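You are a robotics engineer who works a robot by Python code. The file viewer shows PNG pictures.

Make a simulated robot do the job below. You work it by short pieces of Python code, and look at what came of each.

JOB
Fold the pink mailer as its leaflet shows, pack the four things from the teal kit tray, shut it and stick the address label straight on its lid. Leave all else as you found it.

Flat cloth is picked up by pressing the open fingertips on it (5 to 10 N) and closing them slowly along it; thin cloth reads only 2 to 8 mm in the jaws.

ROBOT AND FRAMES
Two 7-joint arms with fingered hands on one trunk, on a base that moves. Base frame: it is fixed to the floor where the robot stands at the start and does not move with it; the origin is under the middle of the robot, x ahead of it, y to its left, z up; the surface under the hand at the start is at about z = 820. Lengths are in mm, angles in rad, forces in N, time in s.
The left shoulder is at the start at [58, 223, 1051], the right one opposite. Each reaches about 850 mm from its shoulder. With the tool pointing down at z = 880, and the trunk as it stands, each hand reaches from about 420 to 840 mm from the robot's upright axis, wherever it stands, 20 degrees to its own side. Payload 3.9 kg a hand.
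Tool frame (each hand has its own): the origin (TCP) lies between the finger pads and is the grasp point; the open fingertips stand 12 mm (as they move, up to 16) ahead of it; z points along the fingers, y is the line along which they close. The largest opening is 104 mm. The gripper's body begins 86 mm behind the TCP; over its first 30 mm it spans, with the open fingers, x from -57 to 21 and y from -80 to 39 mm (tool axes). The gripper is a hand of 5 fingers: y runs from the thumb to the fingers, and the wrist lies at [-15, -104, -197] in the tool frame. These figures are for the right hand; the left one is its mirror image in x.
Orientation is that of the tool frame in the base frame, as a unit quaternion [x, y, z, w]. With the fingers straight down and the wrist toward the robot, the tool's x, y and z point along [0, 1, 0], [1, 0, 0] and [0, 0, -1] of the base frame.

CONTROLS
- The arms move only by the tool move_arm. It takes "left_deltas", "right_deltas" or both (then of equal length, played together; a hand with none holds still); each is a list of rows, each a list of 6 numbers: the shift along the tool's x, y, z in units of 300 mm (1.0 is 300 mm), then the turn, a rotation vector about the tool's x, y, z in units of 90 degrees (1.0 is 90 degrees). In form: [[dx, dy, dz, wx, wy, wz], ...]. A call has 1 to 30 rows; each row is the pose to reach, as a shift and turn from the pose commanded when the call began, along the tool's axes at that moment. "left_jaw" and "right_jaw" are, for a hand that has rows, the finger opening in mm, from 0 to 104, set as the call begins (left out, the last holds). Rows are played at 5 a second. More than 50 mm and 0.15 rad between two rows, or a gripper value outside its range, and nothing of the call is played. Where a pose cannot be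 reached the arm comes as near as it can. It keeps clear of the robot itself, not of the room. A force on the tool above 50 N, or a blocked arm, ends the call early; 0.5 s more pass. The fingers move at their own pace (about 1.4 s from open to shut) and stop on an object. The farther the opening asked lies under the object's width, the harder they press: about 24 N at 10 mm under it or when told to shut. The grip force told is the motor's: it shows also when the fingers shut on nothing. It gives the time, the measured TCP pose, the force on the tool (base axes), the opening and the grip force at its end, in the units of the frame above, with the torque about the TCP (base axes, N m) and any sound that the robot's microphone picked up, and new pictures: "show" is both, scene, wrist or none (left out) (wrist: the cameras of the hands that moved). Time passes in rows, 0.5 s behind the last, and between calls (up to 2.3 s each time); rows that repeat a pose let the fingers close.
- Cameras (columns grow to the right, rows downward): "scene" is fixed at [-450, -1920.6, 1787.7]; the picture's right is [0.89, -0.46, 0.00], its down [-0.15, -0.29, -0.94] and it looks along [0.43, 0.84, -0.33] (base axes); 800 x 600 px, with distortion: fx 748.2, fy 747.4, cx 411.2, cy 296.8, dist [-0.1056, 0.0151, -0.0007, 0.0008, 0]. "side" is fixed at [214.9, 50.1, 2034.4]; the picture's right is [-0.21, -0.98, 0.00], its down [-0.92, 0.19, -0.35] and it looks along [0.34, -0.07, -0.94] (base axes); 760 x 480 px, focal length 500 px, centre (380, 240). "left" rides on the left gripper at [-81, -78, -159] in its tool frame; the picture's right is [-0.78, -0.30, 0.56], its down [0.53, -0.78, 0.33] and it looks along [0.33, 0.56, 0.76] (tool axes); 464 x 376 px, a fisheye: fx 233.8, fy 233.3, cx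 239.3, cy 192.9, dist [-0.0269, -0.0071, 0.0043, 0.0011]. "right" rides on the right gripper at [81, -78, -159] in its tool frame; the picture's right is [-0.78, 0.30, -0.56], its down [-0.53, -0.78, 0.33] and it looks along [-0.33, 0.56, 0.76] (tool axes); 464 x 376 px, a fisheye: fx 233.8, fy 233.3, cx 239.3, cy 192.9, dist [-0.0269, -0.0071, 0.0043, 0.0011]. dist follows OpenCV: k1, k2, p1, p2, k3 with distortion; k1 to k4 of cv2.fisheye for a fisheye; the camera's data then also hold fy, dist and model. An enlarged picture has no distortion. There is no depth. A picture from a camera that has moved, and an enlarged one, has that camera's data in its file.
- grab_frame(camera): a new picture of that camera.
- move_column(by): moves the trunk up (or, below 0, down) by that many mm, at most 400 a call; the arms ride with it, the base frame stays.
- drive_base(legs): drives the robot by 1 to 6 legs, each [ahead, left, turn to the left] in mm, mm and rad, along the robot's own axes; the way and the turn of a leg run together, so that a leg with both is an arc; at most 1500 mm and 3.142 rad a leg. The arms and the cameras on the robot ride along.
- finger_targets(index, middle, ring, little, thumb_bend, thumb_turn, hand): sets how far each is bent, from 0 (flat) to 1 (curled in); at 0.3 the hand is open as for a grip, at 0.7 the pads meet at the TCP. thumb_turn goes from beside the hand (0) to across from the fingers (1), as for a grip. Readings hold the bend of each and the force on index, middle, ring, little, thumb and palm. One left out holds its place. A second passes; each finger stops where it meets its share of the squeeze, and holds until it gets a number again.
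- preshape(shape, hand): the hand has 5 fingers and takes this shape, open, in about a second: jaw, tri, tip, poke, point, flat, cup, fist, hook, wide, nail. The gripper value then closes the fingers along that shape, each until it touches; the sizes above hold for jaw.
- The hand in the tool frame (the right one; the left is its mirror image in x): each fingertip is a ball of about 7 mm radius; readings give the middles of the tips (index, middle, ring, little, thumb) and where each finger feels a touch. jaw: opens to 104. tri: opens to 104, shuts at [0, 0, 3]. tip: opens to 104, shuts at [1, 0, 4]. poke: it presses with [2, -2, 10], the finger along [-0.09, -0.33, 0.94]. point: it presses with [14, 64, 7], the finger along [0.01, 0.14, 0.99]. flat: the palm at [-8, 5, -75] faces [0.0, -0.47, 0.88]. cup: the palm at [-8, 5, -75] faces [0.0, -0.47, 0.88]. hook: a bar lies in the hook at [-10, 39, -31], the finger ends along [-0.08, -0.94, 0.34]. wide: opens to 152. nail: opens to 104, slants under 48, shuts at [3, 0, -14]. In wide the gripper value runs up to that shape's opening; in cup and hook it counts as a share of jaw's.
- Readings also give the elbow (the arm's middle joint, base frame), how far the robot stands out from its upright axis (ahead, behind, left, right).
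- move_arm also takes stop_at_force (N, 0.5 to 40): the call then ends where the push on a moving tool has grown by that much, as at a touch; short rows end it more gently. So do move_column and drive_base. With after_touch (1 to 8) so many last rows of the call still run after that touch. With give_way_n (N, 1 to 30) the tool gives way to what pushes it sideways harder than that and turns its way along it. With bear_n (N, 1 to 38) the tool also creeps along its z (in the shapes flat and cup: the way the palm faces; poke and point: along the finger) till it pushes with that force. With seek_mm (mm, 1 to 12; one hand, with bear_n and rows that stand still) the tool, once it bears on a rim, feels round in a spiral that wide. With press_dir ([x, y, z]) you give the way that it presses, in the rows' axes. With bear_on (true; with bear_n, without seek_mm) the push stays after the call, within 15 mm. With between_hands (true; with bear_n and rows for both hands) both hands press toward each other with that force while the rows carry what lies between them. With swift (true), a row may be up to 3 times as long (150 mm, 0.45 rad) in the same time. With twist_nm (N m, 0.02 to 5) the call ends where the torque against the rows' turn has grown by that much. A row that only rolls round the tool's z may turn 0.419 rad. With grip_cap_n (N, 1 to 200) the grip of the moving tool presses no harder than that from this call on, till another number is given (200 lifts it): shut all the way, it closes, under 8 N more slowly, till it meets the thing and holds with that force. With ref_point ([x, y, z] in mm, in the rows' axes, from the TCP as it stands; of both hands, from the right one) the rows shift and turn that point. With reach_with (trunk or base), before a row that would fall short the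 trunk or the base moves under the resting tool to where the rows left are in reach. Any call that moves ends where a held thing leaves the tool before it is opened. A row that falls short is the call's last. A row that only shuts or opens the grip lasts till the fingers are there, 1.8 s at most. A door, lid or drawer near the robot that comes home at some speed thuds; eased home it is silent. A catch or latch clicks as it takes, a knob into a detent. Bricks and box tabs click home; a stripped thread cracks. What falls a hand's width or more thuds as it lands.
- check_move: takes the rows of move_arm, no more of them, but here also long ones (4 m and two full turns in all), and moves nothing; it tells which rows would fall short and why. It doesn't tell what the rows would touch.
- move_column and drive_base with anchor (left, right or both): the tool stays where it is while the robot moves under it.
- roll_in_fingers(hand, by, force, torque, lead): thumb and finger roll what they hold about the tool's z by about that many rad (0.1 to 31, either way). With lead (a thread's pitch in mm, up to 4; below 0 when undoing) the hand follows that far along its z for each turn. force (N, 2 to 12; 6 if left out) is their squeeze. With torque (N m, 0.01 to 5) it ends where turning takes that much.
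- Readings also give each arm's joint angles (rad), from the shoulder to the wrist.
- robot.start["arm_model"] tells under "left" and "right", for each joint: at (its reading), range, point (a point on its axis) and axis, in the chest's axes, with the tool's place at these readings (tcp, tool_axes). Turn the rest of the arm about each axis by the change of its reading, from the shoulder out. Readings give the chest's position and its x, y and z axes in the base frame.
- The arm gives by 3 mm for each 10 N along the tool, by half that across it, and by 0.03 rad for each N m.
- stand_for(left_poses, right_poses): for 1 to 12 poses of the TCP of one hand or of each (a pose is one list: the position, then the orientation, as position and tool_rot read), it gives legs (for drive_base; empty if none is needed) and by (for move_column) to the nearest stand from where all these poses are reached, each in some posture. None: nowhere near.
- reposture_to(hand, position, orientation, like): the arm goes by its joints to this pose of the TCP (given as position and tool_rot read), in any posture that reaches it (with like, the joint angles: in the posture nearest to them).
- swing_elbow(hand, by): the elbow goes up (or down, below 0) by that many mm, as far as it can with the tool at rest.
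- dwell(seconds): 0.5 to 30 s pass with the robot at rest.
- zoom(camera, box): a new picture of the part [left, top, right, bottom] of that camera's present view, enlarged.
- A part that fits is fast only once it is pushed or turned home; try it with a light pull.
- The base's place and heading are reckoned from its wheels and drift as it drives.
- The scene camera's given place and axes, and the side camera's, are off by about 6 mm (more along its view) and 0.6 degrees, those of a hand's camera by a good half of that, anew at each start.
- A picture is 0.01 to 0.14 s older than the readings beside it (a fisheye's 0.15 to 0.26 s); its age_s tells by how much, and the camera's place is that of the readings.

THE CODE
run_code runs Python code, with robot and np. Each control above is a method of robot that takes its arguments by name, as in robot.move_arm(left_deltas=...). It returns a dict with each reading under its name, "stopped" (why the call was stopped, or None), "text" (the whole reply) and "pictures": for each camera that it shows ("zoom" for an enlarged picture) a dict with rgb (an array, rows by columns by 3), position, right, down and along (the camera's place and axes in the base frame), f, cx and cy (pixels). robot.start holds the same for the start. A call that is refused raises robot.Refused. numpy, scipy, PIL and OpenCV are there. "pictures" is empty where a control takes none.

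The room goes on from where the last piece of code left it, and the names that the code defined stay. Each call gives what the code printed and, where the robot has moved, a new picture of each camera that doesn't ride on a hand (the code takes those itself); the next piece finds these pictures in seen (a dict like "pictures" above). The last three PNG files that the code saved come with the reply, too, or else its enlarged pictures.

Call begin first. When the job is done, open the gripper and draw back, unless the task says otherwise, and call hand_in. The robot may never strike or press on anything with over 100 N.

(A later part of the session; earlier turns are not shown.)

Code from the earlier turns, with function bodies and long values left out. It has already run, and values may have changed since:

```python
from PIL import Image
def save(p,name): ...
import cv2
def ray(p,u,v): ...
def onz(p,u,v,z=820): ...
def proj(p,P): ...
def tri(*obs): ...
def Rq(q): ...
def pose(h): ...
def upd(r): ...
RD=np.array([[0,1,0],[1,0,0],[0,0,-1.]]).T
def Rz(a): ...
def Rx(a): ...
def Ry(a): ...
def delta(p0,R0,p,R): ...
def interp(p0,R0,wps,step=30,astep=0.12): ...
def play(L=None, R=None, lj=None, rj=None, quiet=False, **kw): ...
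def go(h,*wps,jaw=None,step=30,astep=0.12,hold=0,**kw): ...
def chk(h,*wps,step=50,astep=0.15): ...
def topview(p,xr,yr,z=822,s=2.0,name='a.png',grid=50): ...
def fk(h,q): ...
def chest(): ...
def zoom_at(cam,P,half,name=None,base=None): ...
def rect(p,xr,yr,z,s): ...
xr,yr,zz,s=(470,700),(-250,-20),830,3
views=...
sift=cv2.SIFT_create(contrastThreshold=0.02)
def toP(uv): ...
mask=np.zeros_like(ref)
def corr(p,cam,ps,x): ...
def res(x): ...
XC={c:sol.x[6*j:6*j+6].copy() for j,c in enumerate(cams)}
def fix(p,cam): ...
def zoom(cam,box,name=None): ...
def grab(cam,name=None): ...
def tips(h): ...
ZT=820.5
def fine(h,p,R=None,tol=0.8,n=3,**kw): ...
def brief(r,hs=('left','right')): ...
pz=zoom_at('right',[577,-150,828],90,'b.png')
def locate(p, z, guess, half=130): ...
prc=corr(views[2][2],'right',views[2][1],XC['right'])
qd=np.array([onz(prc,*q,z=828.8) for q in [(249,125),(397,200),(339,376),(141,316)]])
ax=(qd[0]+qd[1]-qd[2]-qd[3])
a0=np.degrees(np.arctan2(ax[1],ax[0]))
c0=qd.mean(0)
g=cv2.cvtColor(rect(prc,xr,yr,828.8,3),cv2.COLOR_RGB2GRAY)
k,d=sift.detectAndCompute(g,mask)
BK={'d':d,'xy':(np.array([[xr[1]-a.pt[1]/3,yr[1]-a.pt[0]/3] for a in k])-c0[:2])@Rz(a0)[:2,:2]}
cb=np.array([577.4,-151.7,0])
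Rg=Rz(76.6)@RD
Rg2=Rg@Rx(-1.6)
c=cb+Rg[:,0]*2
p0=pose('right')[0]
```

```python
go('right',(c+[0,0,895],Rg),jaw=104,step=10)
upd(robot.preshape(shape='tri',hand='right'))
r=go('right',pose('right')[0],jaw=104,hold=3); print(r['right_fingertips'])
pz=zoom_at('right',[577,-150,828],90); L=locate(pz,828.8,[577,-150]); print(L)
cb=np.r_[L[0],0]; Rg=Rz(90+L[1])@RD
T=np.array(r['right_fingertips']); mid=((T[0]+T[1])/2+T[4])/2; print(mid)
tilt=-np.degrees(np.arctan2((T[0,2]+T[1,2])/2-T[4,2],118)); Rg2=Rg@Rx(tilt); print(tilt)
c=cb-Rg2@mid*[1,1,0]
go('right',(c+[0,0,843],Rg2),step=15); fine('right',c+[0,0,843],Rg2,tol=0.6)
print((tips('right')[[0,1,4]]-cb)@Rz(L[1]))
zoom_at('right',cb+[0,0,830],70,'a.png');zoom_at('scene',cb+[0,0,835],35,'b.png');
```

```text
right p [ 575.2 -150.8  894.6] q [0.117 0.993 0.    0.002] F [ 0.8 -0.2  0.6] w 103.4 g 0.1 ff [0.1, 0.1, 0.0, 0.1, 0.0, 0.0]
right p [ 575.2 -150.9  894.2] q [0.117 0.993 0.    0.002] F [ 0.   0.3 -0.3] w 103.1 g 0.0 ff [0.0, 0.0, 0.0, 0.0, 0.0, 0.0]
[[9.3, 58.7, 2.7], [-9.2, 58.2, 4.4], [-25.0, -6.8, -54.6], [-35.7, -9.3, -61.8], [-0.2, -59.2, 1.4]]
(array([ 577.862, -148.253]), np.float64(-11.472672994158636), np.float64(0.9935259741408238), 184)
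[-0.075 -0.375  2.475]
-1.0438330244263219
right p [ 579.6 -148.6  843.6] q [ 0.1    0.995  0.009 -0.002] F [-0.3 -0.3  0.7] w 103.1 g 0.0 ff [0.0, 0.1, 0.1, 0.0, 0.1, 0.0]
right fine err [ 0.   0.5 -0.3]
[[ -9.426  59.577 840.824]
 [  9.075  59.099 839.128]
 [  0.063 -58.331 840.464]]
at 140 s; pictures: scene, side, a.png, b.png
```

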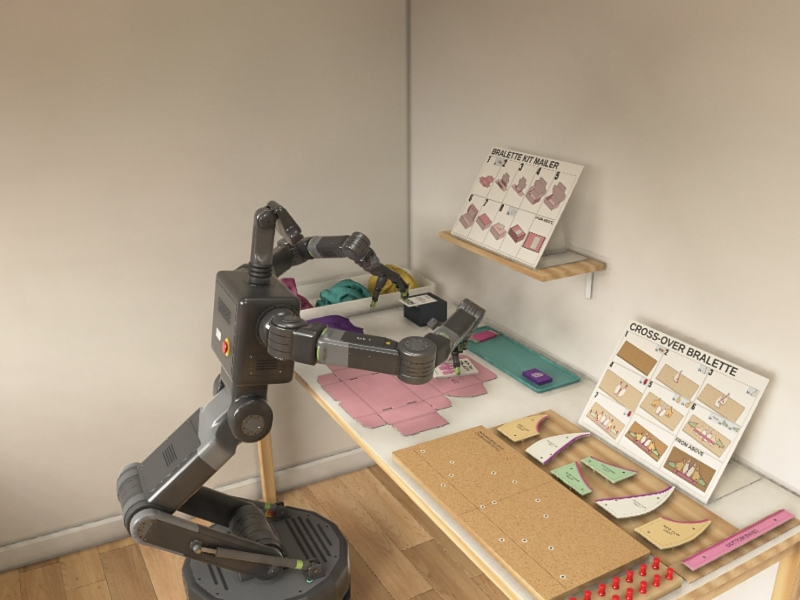

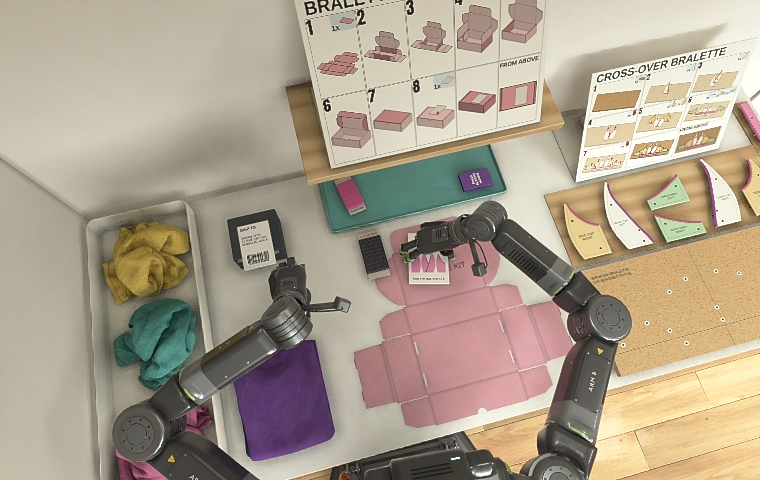

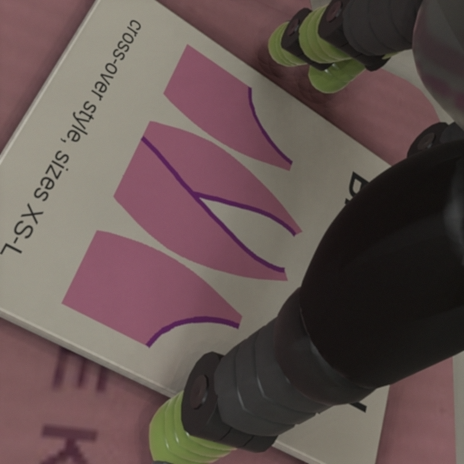

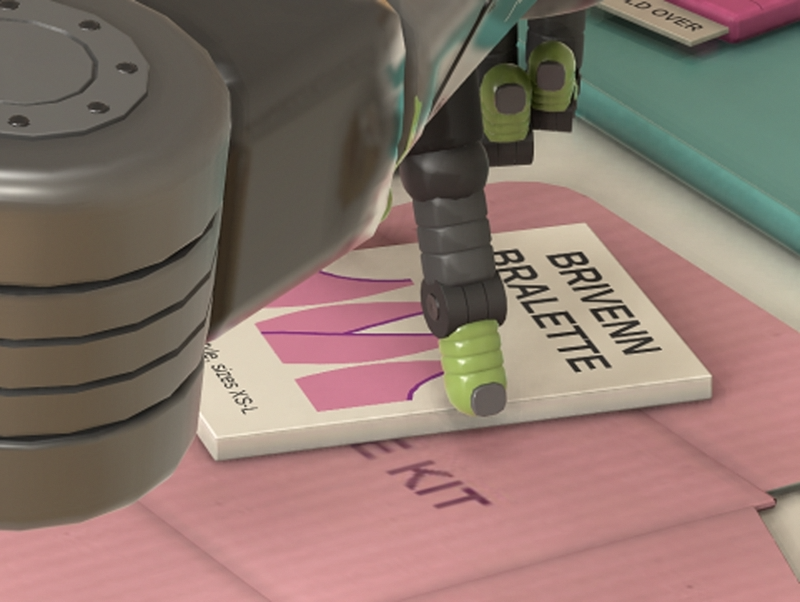

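```python
def rel(): print(np.round((tips('right')[[0,1,4]]-cb)@Rz(L[1]),1).tolist())
r=go('right',(c+[0,0,826],Rg2),step=2,stop_at_force=2); rel()
r=go('right',pose('right')[0],hold=5,bear_n=7); rel()
r=go('right',pose('right')[0],jaw=85,hold=10,grip_cap_n=6,bear_n=7); rel()
p0=pose('right')[0]
r=go('right',p0+[0,0,20],step=4); rel()
zoom_at('right',cb+[0,0,840],70,'a.png');zoom_at('scene',cb+[0,0,845],35,'b.png');
```

```text
right p [ 578.4 -148.   833.8] q [0.1   0.995 0.009 0.001] F [ 0.4 -0.7  0.8] w 103.1 g 0.1 ff [0.0, 0.6, 0.0, 0.0, 0.0, 0.0]
STOPPED stopped in row 7 (right hand): the force on the tool changed by as much as was asked; the commanded pose now lies on the row's line, as far along as the tool got
[[-8.8, 59.1, 832.2], [9.7, 58.6, 830.5], [0.7, -58.8, 831.3]]
right p [ 578.1 -147.2  832.5] q [ 0.101  0.995  0.013 -0.001] F [-0.3 -1.   5.4] w 102.6 g 0.1 ff [0.0, 4.6, 0.0, 0.0, 2.3, 0.0]
[[-9.2, 59.8, 831.3], [9.3, 59.4, 829.6], [0.1, -58.7, 828.7]]
right p [ 578.1 -146.7  833.2] q [ 0.1    0.995  0.013 -0.001] F [ 0.1 -0.2  6.9] w 94.0 g 6.6 ff [3.8, 4.9, 0.0, 0.0, 7.3, 0.0]
[[-8.8, 55.1, 830.7], [9.4, 56.4, 830.9], [0.2, -55.7, 829.9]]
right p [ 577.4 -147.8  849.4] q [ 0.101  0.995  0.011 -0.003] F [-0.1  0.6 -1.2] w 92.5 g 6.2 ff [4.2, 2.9, 0.0, 0.0, 7.1, 0.0]
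[[-9.2, 53.8, 846.7], [7.9, 54.6, 847.2], [-0.4, -56.9, 846.4]]
at 147 s; pictures: scene, side, a.png, b.png
```

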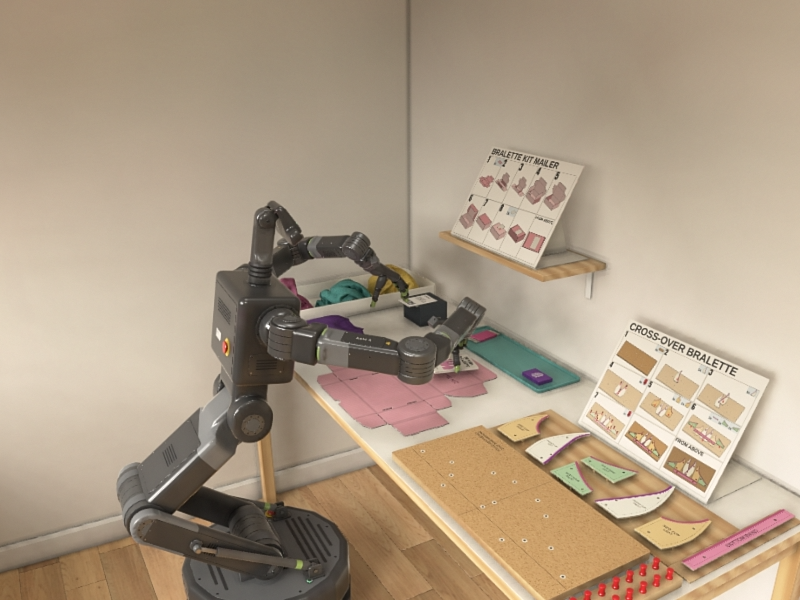

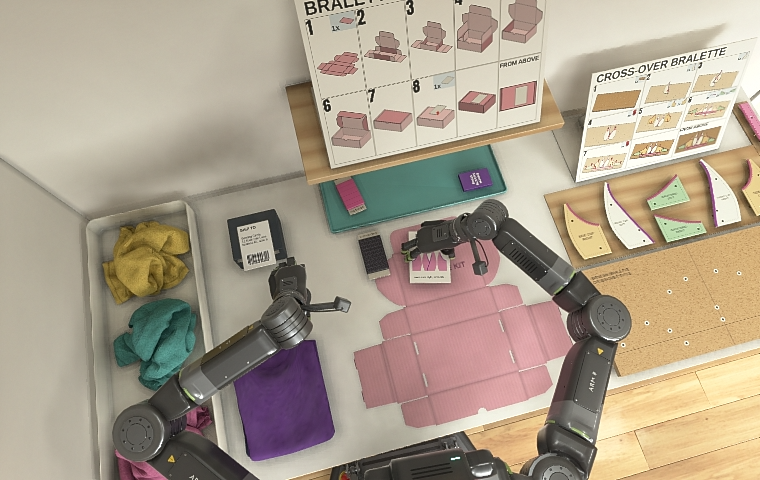

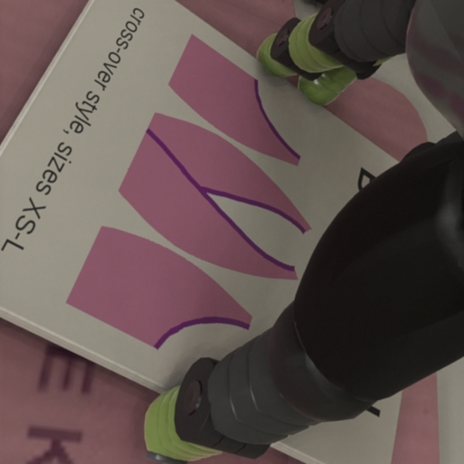

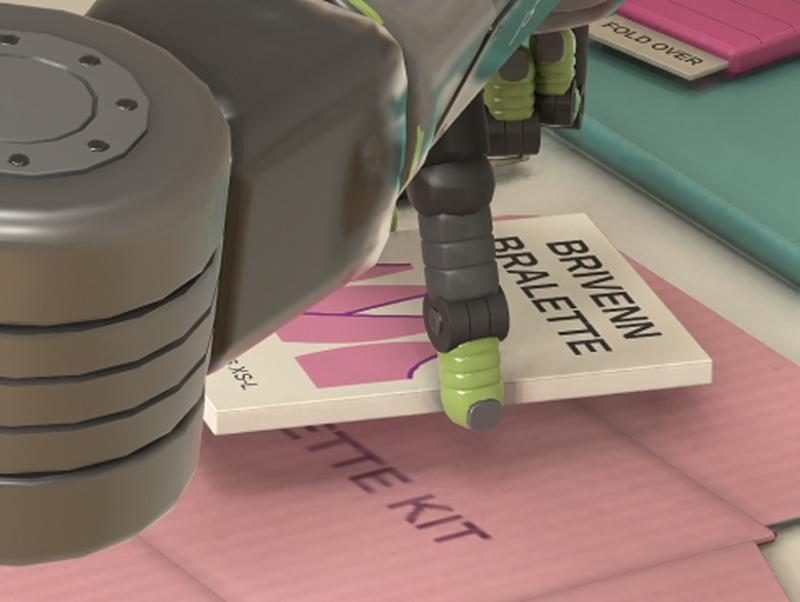

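```python
Rp=Rz(3)@RD@Rx(tilt)
t=chk('right',([600,-230,862],Rz(45)@RD@Rx(tilt)),([770,-322,862],Rp),([770,-322,842],Rp))
if t.startswith('every'):
    go('right',pose('right')[0]+[0,0,14],([600,-230,864],Rz(45)@RD@Rx(tilt)),([770,-320,864],Rp),step=25,astep=0.11)
    r=go('right',([770,-320,838],Rp),step=3,stop_at_force=1.5); print(tips('right')[[0,1,4]])
    zoom('scene',[480,330,600,410],'a.png')
```

```text
10 rows: every row is in reach
right fingertips at the last pose, as now bent (base frame): [[824.0, -309.0, 839.0], [825.0, -327.0, 839.0], [765.0, -347.0, 907.0], [766.0, -359.0, 912.0], [714.0, -325.0, 839.0]]
right p [ 770.  -319.2  864.3] q [0.686 0.727 0.009 0.009] F [ 0.9  1.1 -0.6] w 92.4 g 6.2 ff [4.1, 2.4, 0.0, 0.1, 7.1, 0.1]
right p [ 770.4 -319.7  847.1] q [0.69  0.724 0.008 0.007] F [-0.1 -0.7  0.2] w 91.0 g 5.5 ff [3.5, 2.7, 0.1, 0.1, 6.4, 0.0]
STOPPED stopped in row 8 (right hand): the force on the tool changed by as much as was asked; the commanded pose now lies on the row's line, as far along as the tool got
[[ 823.738 -309.321  844.148]
 [ 825.331 -326.366  845.45 ]
 [ 713.898 -322.116  844.299]]
at 153 s; pictures: scene, side, a.png
```

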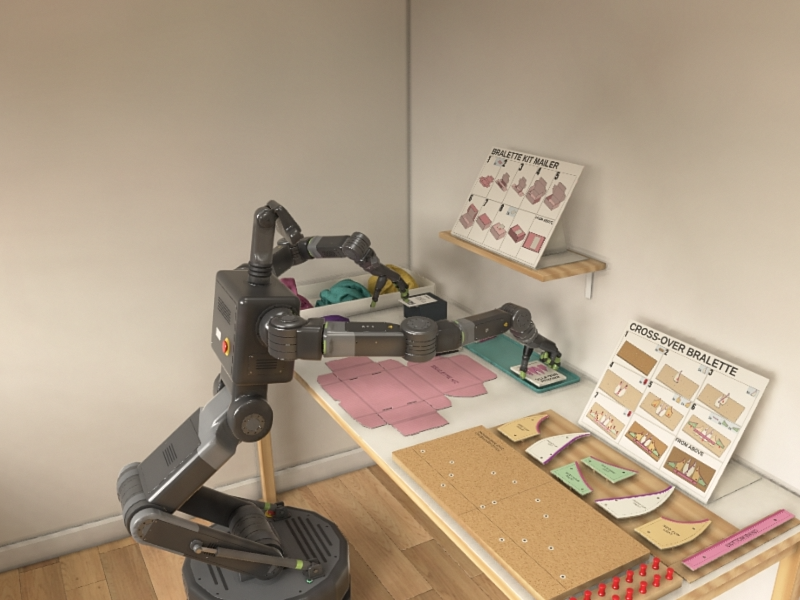

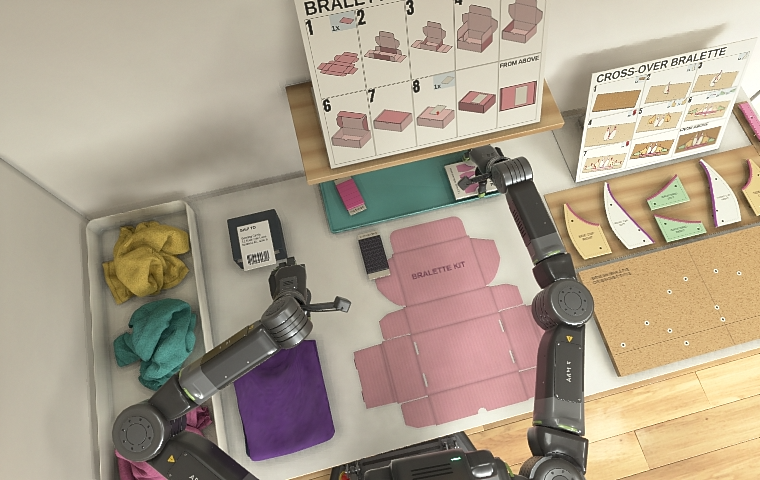

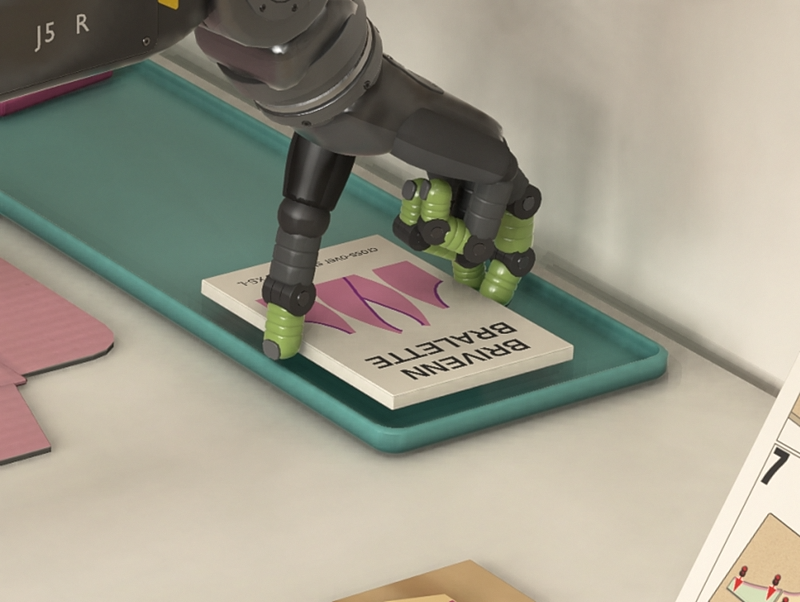

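```python
p0=pose('right')[0]
go('right',p0,jaw=104,hold=4); go('right',p0+[0,0,40],step=8)
Rg=Rz(92)@RD
go('right',([600,-150,900],Rz(45)@RD),jaw=76)
pz=zoom_at('side',[612,-15,832],45); topview(pz,(540,690),(-90,60),z=832,s=4,name='a.png',grid=25)
zoom_at('scene',[612,-15,832],35,'b.png');zoom('scene',[480,330,600,410],'c.png');
```

```text
right p [ 770.3 -319.6  847.2] q [0.689 0.725 0.008 0.006] F [-0.1 -0.2  0.2] w 100.4 g 0.1 ff [0.0, 0.0, 0.0, 0.0, 0.4, 0.1]
right p [ 771.9 -320.6  886.5] q [0.689 0.725 0.008 0.006] F [0.7 0.  0.5] w 98.9 g 0.1 ff [0.0, 0.0, 0.0, 0.1, 0.0, 0.0]
right p [ 598.5 -147.1  900.1] q [ 0.384  0.923 -0.003  0.002] F [-0.3  0.5 -0.4] w 76.9 g 0.1 ff [0.0, 0.1, 0.0, 0.0, 0.0, 0.0]
at 160 s; pictures: scene, side, a.png, b.png, c.png
```

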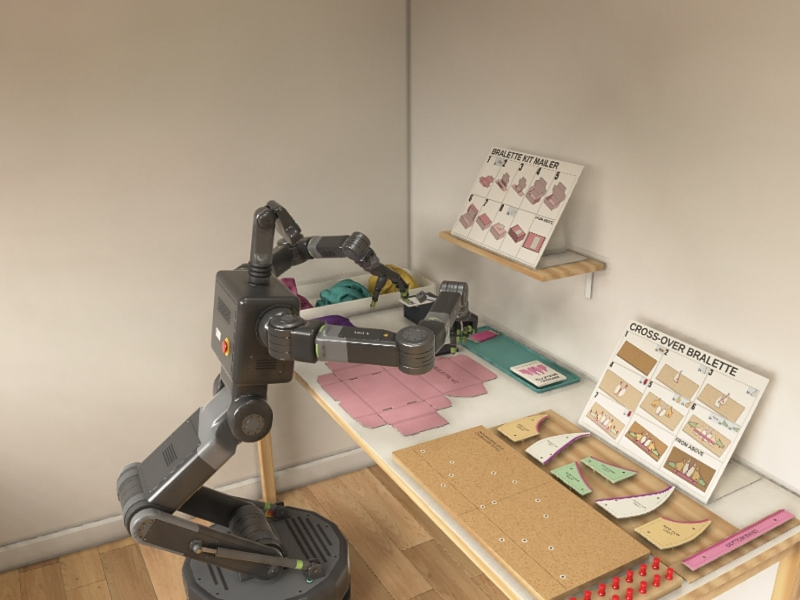

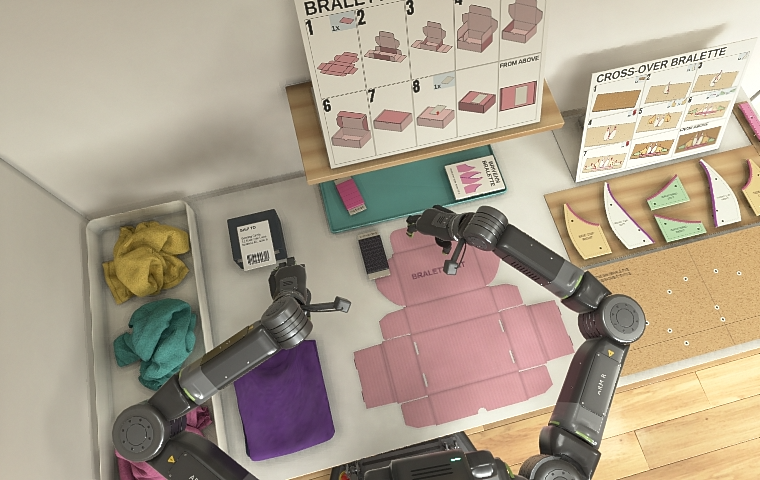

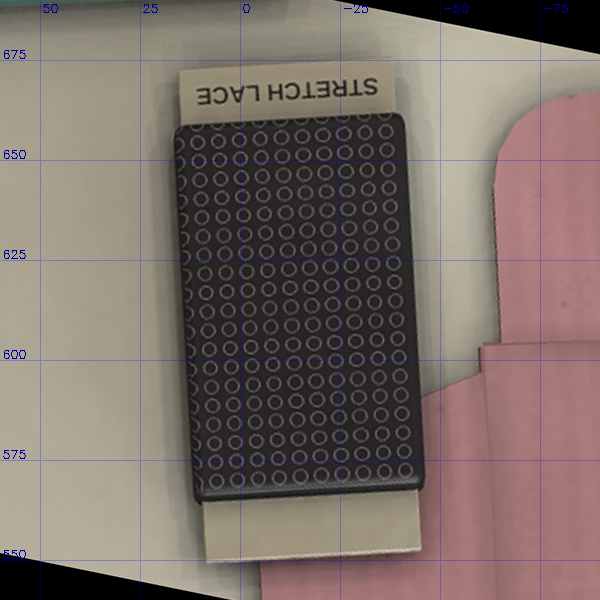

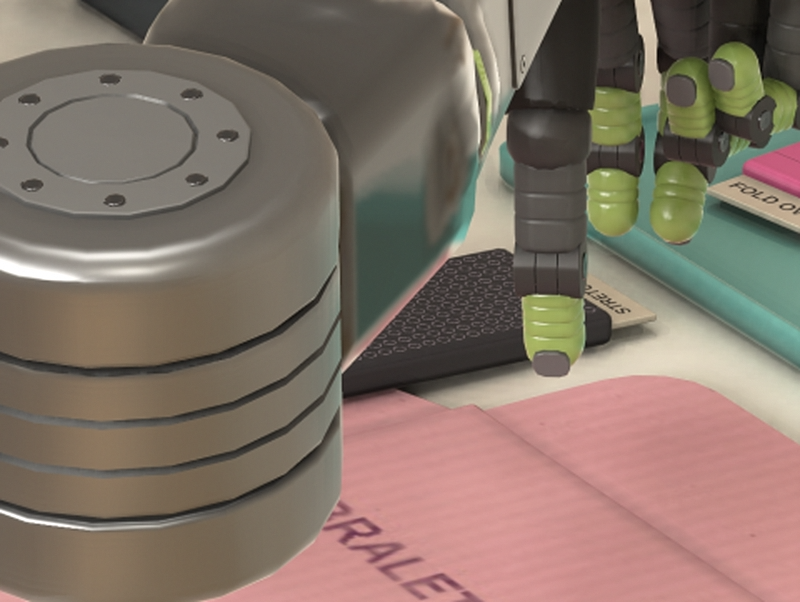

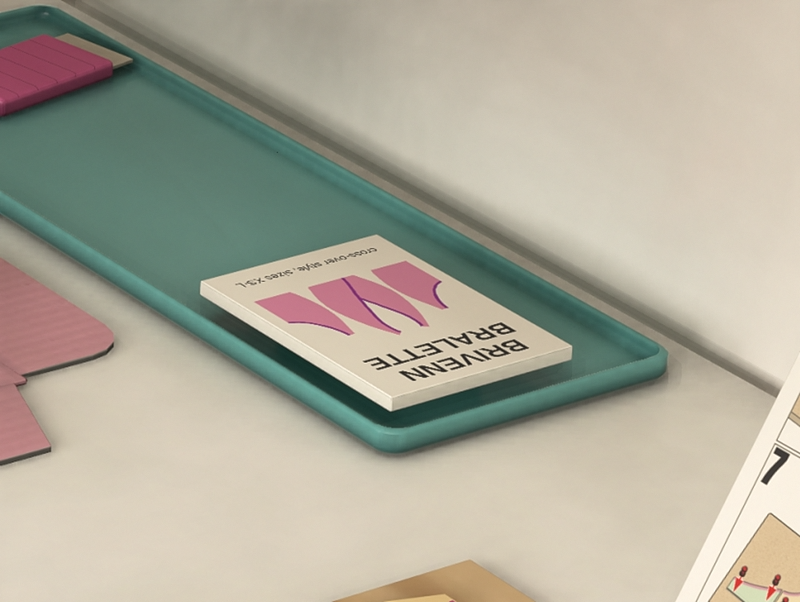

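```python
def pick(h,c,yaw,w,zs,open_=12,cap=8,lift=35,zmin=None):
    Rg=Rz(yaw)@RD@Rx(-0.8); c=np.array([c[0],c[1],0.])
    go(h,(c+[0,0,max(zs+32,pose(h)[0][2]-10)],Rg),(c+[0,0,zs+28],Rg),jaw=w+open_,quiet=True); fine(h,c+[0,0,zs+28],Rg)
    r=go(h,(c+[0,0,zmin or zs+8],Rg),step=2.5,stop_at_force=1.5,quiet=True); print('down',pose(h)[0],r['stopped'] is not None,tips(h)[[0,1,4],2])
    p0=pose(h)[0]
    r=go(h,p0,jaw=max(0,w-18),hold=7,grip_cap_n=cap); print(tips(h)[[0,1,4],2])
    return go(h,p0+[0,0,lift],step=6)
pick('right',(613.5,-15),93.3,57,ZT)
zoom_at('scene',pose('right')[0],45,'a.png'); zoom_at('right',pose('right')[0],90,'b.png')
chk('right',([680,-100,872],Rz(45)@RD),([765,-150,870],Rz(3)@RD),([765,-150,835],Rz(3)@RD))
```

```text
right fine err [-1.   0.4  0.3]
down [613.4 -13.3 832.1] True [828.319 828.525 828.872]
right p [613.3 -13.3 832.3] q [-0.029  1.     0.004 -0.001] F [ 0.  -0.1  1.4] w 52.8 g 8.1 ff [2.8, 5.3, 0.0, 0.0, 9.8, 0.0]
[828.488 828.052 828.717]
right p [613.9 -14.3 868.1] q [-0.029  1.     0.005 -0.001] F [-0.3 -0.4 -1.3] w 52.8 g 8.4 ff [2.8, 5.2, 0.1, 0.1, 8.1, 0.0]
12 rows: every row is in reach
right fingertips at the last pose, as now bent (base frame): [[799.0, -140.0, 830.0], [799.0, -157.0, 830.0], [763.0, -175.0, 900.0], [763.0, -187.0, 905.0], [731.0, -151.0, 831.0]]
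at 171 s; pictures: scene, side, a.png, b.png
```

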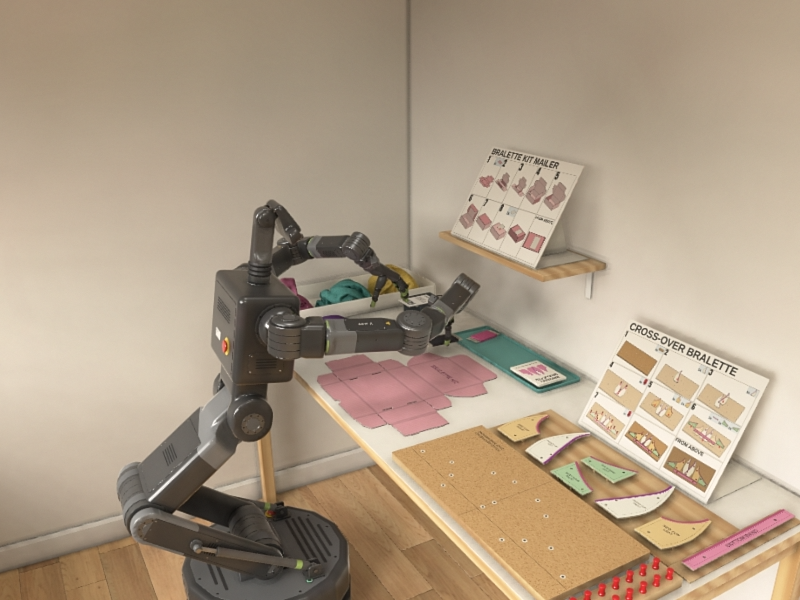

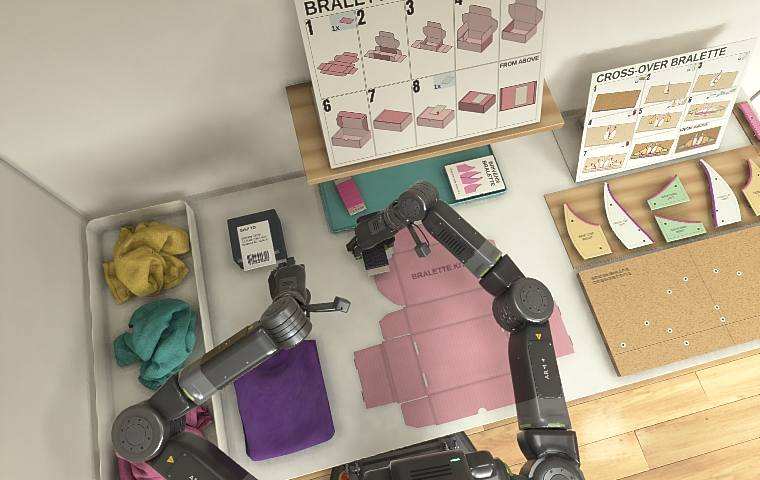

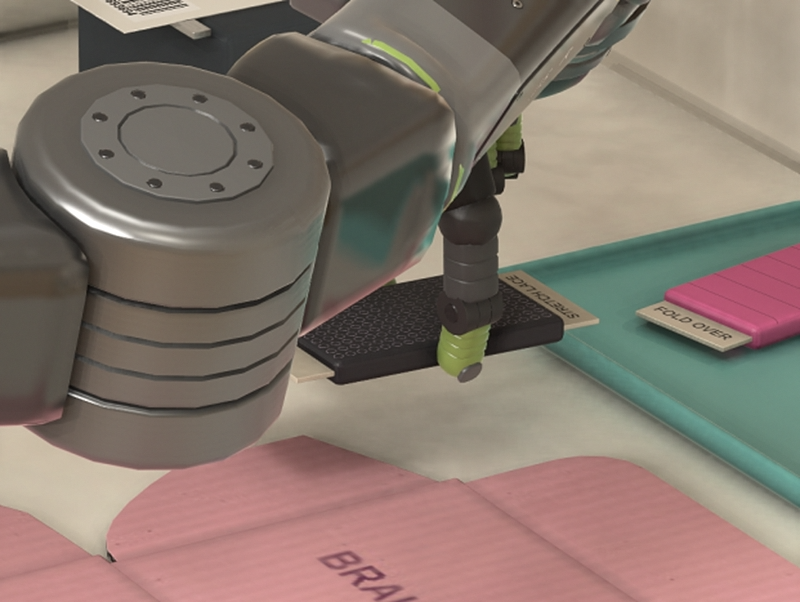

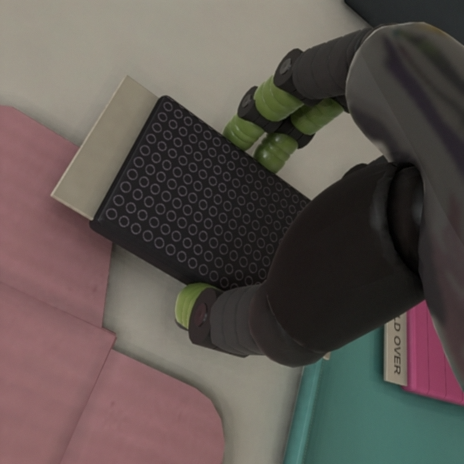

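```python
Rp=Rz(3)@RD@Rx(-0.8)
go('right',([680,-100,872],Rz(45)@RD),([765,-150,868],Rp),([765,-150,850],Rp),step=25)
r=go('right',([765,-150,828],Rp),step=2.5,stop_at_force=1.5)
p0=pose('right')[0]
go('right',p0,jaw=72,hold=4); go('right',p0+[0,0,45],step=8); go('right',([600,-350,920],RD),([520,-470,960],RD))
go('left',([520,260,960],RD))
B0=zoom('side',[335,200,600,440],'b.png')
Z1=zoom('side',[345,290,475,435]);Z2=zoom('side',[450,270,590,430]);Z3=zoom('side',[360,205,520,330])
topview(B0,(170,700),(-460,100),z=822.8,name='a.png',s=2,grid=0);
```

```text
right p [ 765.7 -150.5  848.8] q [0.689 0.725 0.006 0.007] F [-0.6 -0.4  0.5] w 52.0 g 7.8 ff [3.3, 4.6, 0.0, 0.0, 7.8, 0.0]
right p [ 765.7 -149.4  837.5] q [0.689 0.725 0.005 0.006] F [-0.5 -0.5  0.2] w 52.3 g 8.4 ff [3.2, 4.9, 0.0, 0.0, 9.3, 0.1]
STOPPED stopped in row 7 (right hand): the force on the tool changed by as much as was asked; the commanded pose now lies on the row's line, as far along as the tool got
right p [ 765.9 -149.5  837.2] q [0.689 0.725 0.005 0.006] F [0.3 0.  0.5] w 72.9 g 0.1 ff [0.0, 0.1, 0.0, 0.0, 0.1, 0.0]
right p [ 765.6 -149.9  881.6] q [0.688 0.725 0.004 0.006] F [-0.8 -0.6  0. ] w 72.8 g 0.1 ff [0.0, 0.0, 0.0, 0.0, 0.1, 0.0]
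right p [ 519.7 -470.9  959.8] q [ 0.705  0.709  0.002 -0.001] F [-0.4 -1.4  0. ] w 72.9 g 0.0 ff [0.0, 0.1, 0.0, 0.0, 0.0, 0.0]
left p [520.2 259.2 960.3] q [ 0.707  0.707 -0.002  0.   ] F [ 0.3  0.1 -0.3] w 104.2 g 0.1 ff [0.1, 0.0, 0.0, 0.0, 0.0, 0.1]
at 186 s; pictures: scene, side, b.png, a.png
```

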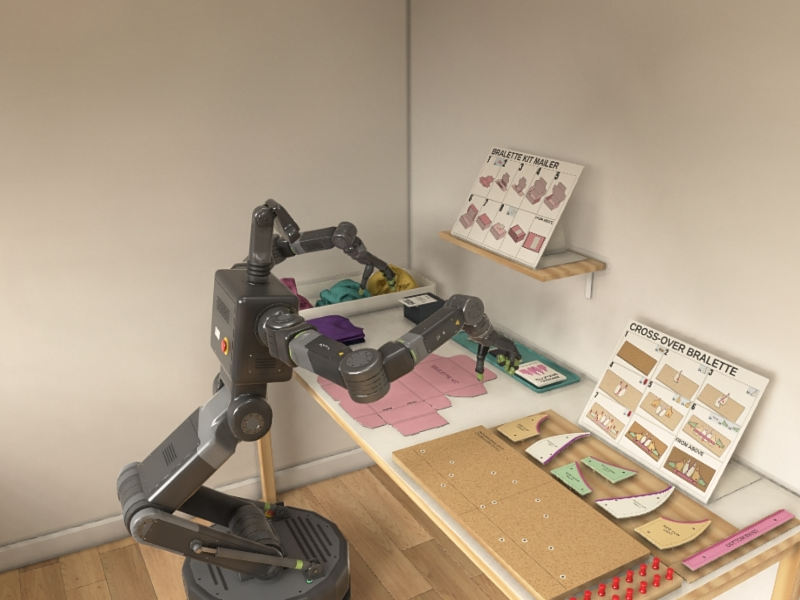

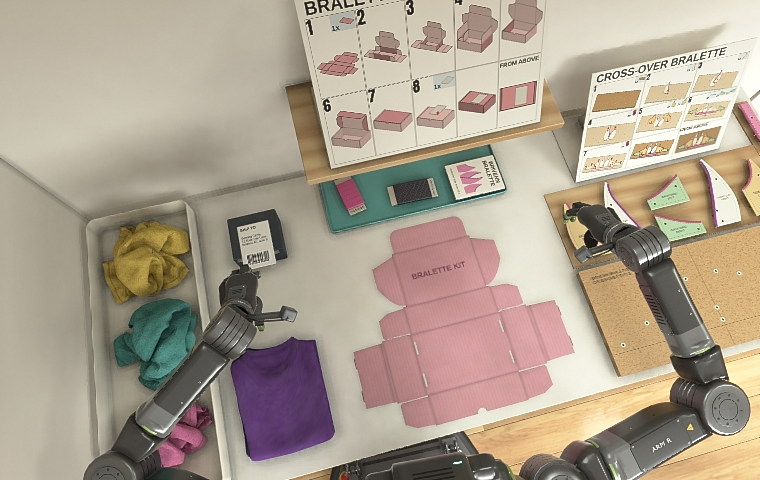

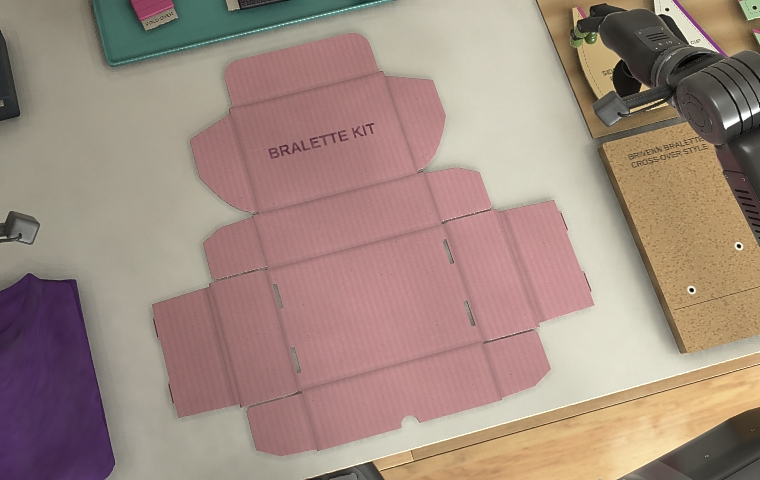

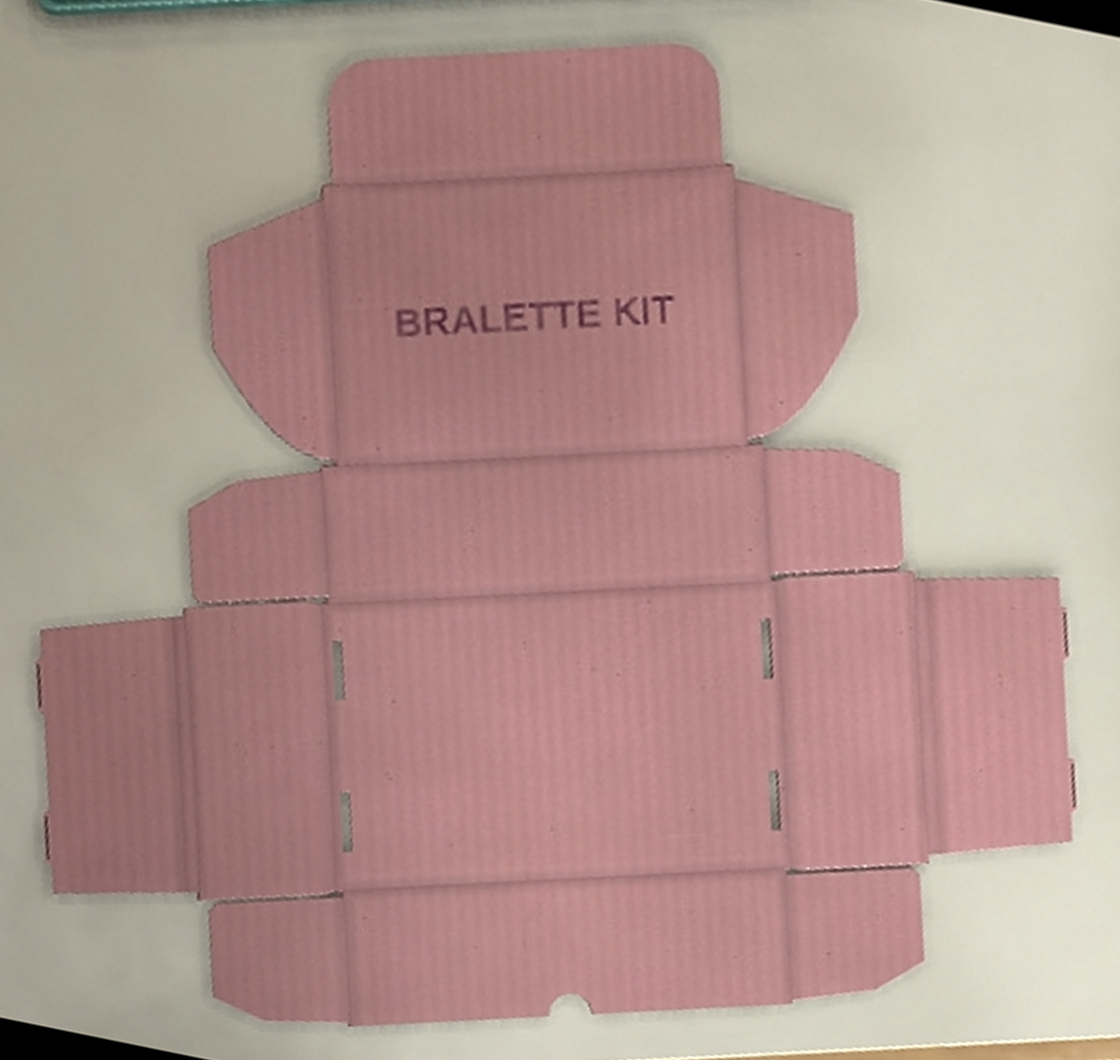

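```python
BX={'c':np.array([332.5,-178.25,ZT]),'a':2.94}
def W(u,v,z=0): return BX['c']+Rz(BX['a'])@np.array([u,v,z],float)
def Bf(P): return (np.array(P)-BX['c'])@Rz(BX['a'])
def boxview(p,ur,vr,z=2.3,s=3,name='a.png',grid=20):
    us=ur[1]-np.arange(int((ur[1]-ur[0])*s))/s; vs=vr[1]-np.arange(int((vr[1]-vr[0])*s))/s
    U,V=np.meshgrid(us,vs,indexing='ij')
    P=np.stack([U.ravel(),V.ravel(),np.full(U.size,z)],1)@Rz(BX['a']).T+BX['c']
    uv=proj(p,P).astype(np.float32).reshape(*U.shape,2)
    im=cv2.remap(p['rgb'],uv[...,0],uv[...,1],cv2.INTER_CUBIC).copy()
    if grid:
        ov=im.copy()
        for x in range(int(np.ceil(ur[0]/grid))*grid,int(ur[1]),grid):
            v=int(round((ur[1]-x)*s)); cv2.line(ov,(0,v),(im.shape[1],v),(0,0,255),1)
            for I in (im,ov): cv2.putText(I,str(x),(2,v-2),0,0.38,(0,0,160),1)
        for y in range(int(np.ceil(vr[0]/grid))*grid,int(vr[1]),grid):
            u=int(round((vr[1]-y)*s)); cv2.line(ov,(u,0),(u,im.shape[0]),(0,0,255),1)
            for I in (im,ov): cv2.putText(I,str(y),(u+2,12),0,0.38,(0,0,160),1)
        im=cv2.addWeighted(im,0.82,ov,0.18,0)
    if name: Image.fromarray(im).save(name)
    return im
boxview(Z1,(-150,150),(20,270),s=4,name='a.png');boxview(Z2,(-150,150),(-270,-20),s=4,name='b.png');boxview(Z3,(120,350),(-180,180),s=3,name='c.png');
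```

```text
at 186 s; pictures: a.png, b.png, c.png
```

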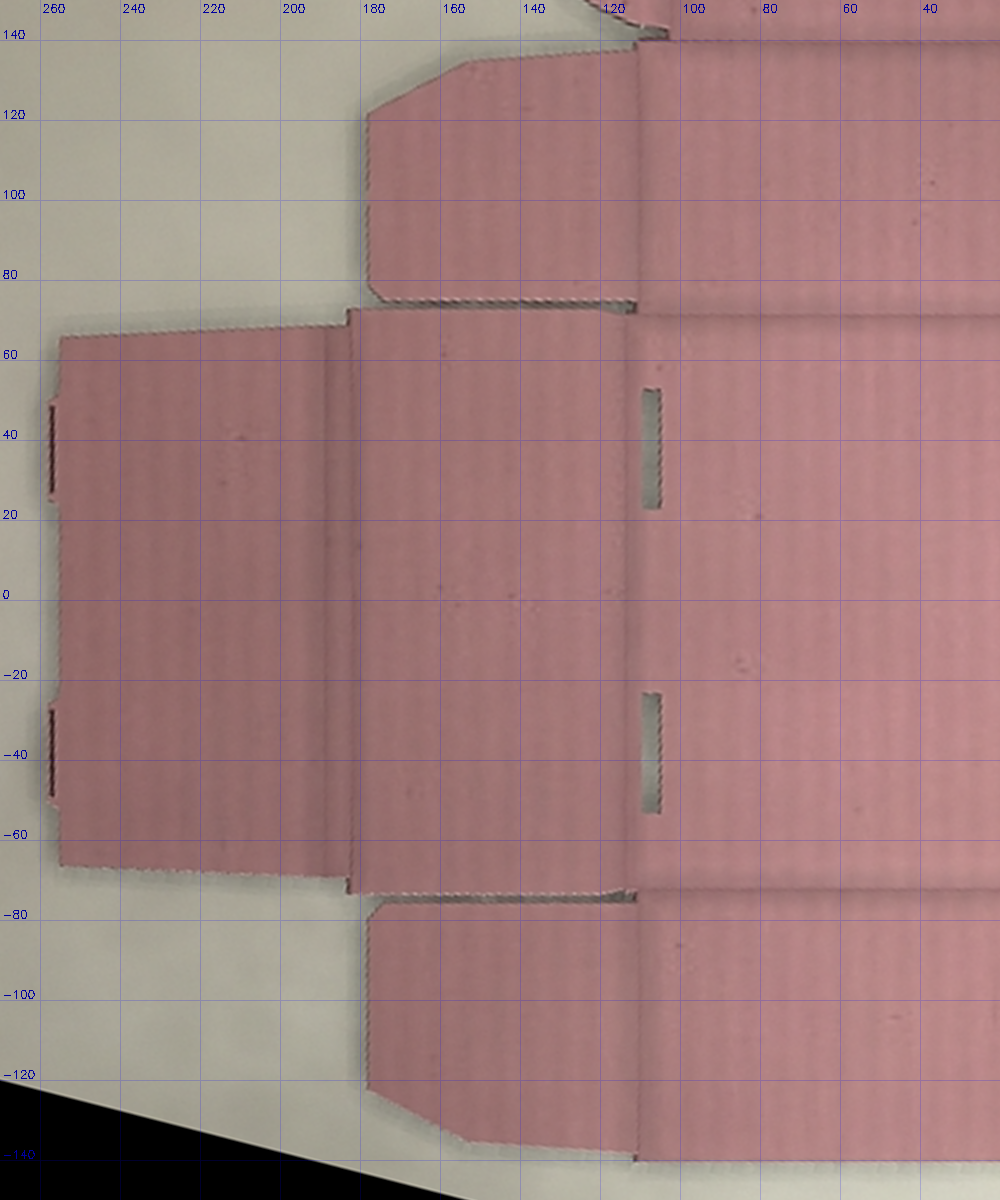

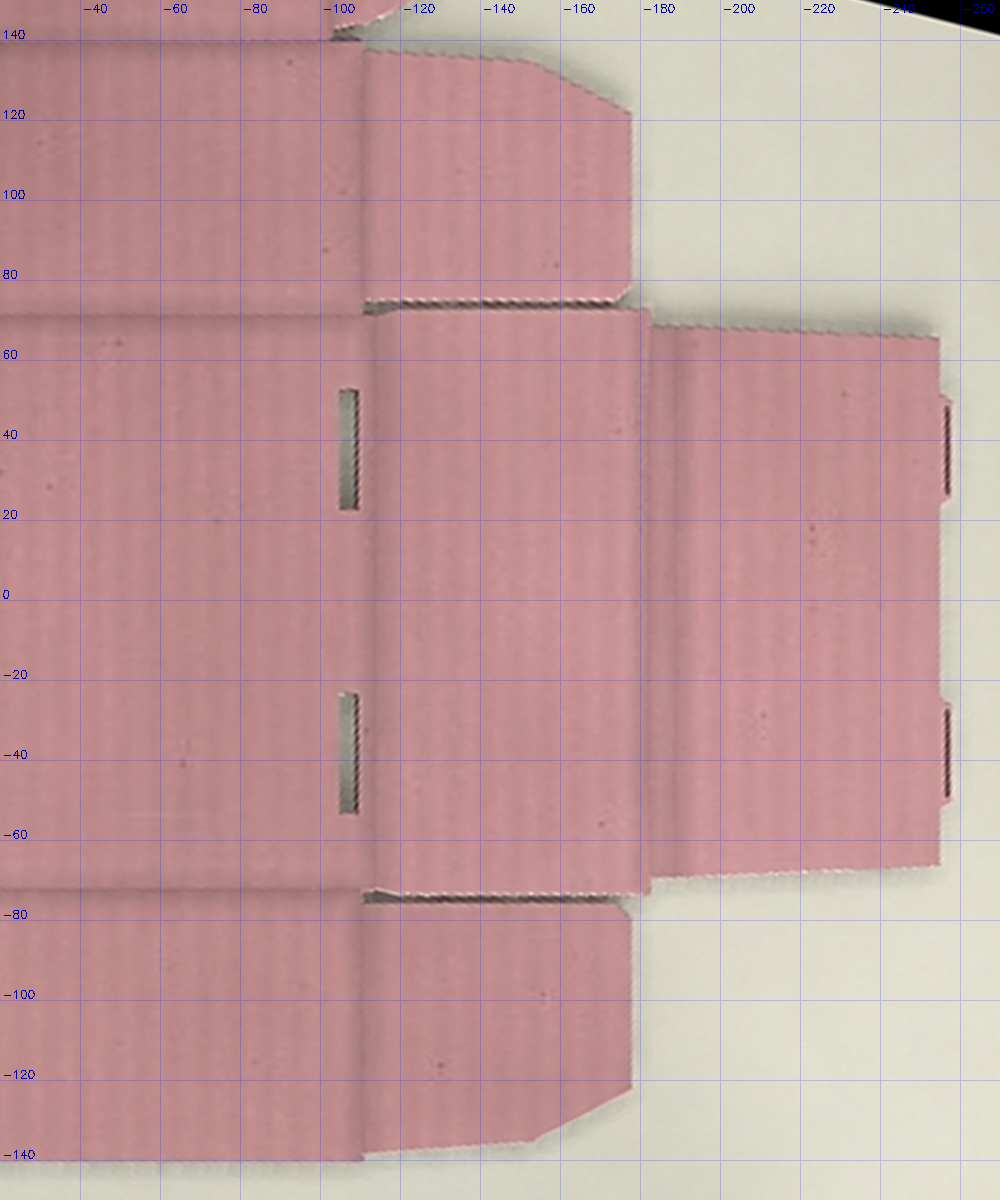

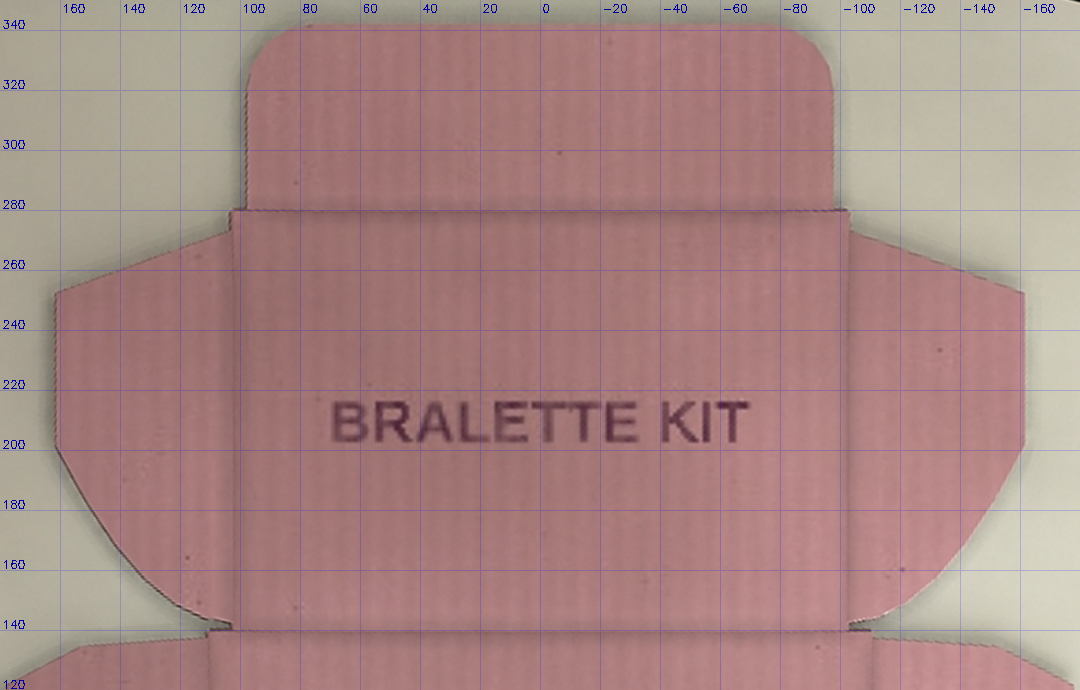

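```python
play(L=interp(*pose('left'),[([500,230,1000],RD)]),R=interp(*pose('right'),[([500,-260,1000],RD)]))
# reference views for re-registering the fixed cameras after the drive
REF={'side':zoom_at('side',[540,-165,823],50)}
r=upd(robot.drive_base(legs=[[-175,0,0],[0,-204,0],[0,0,0.051]])); brief(r); print(r['robot x, y, heading'])
r=upd(robot.move_column(by=100)); brief(r); print(r['chest position'],r['chest axes'],r['trunk travel left (down, up)'],r['left_joint angles'],r['right_joint angles'])
```

```text
left p [498.1 230.9 999.2] q [0.707 0.707 0.003 0.001] F [0.2 0.2 0.6] w 104.2 g 0.1 ff [0.1, 0.1, 0.1, 0.1, 0.0, 0.0]
right p [ 499.2 -259.1  998.8] q [ 0.709  0.705 -0.002 -0.001] F [ 0.1 -0.7 -0.9] w 72.9 g 0.0 ff [0.0, 0.1, 0.0, 0.0, 0.0, 0.0]
left p [ 313.1   47.5 1000.1] q [0.689 0.724 0.002 0.001] F [-0.2  0.4  0.3] w 104.2 g 0.0 ff [0.0, 0.0, 0.0, 0.1, 0.0, 0.1]
right p [ 336.1 -442.7  999.2] q [ 0.69   0.724 -0.002  0.   ] F [ 0.4 -0.3 -0.3] w 72.9 g 0.1 ff [0.1, 0.0, 0.0, 0.0, 0.0, 0.1]
[-176.5, -208.1, 0.054]
left p [ 314.5   47.8 1099.5] q [ 0.689  0.725 -0.001  0.   ] F [ 0.4 -0.3 -0.8] w 104.2 g 0.2 ff [0.0, 0.0, 0.0, 0.1, 0.1, 0.0]
right p [ 337.9 -440.8 1097.9] q [ 0.69   0.723  0.    -0.002] F [ 1.2 -0.5 -0.5] w 72.9 g 0.1 ff [0.0, 0.0, 0.0, 0.0, 0.0, 0.1]
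[-190.4, -209.2, 1170.4] [[0.9977, 0.0519, -0.0437], [-0.0519, 0.9987, 0.0002], [0.0437, 0.0021, 0.999]] [-286.0, 105.0] [1.41, 0.846, -0.871, 1.925, 1.077, -1.737, 0.841] [1.426, 0.934, -0.897, 1.916, 1.126, -1.679, 0.799]
at 194 s; pictures: scene, side, 255_zoom.png
```

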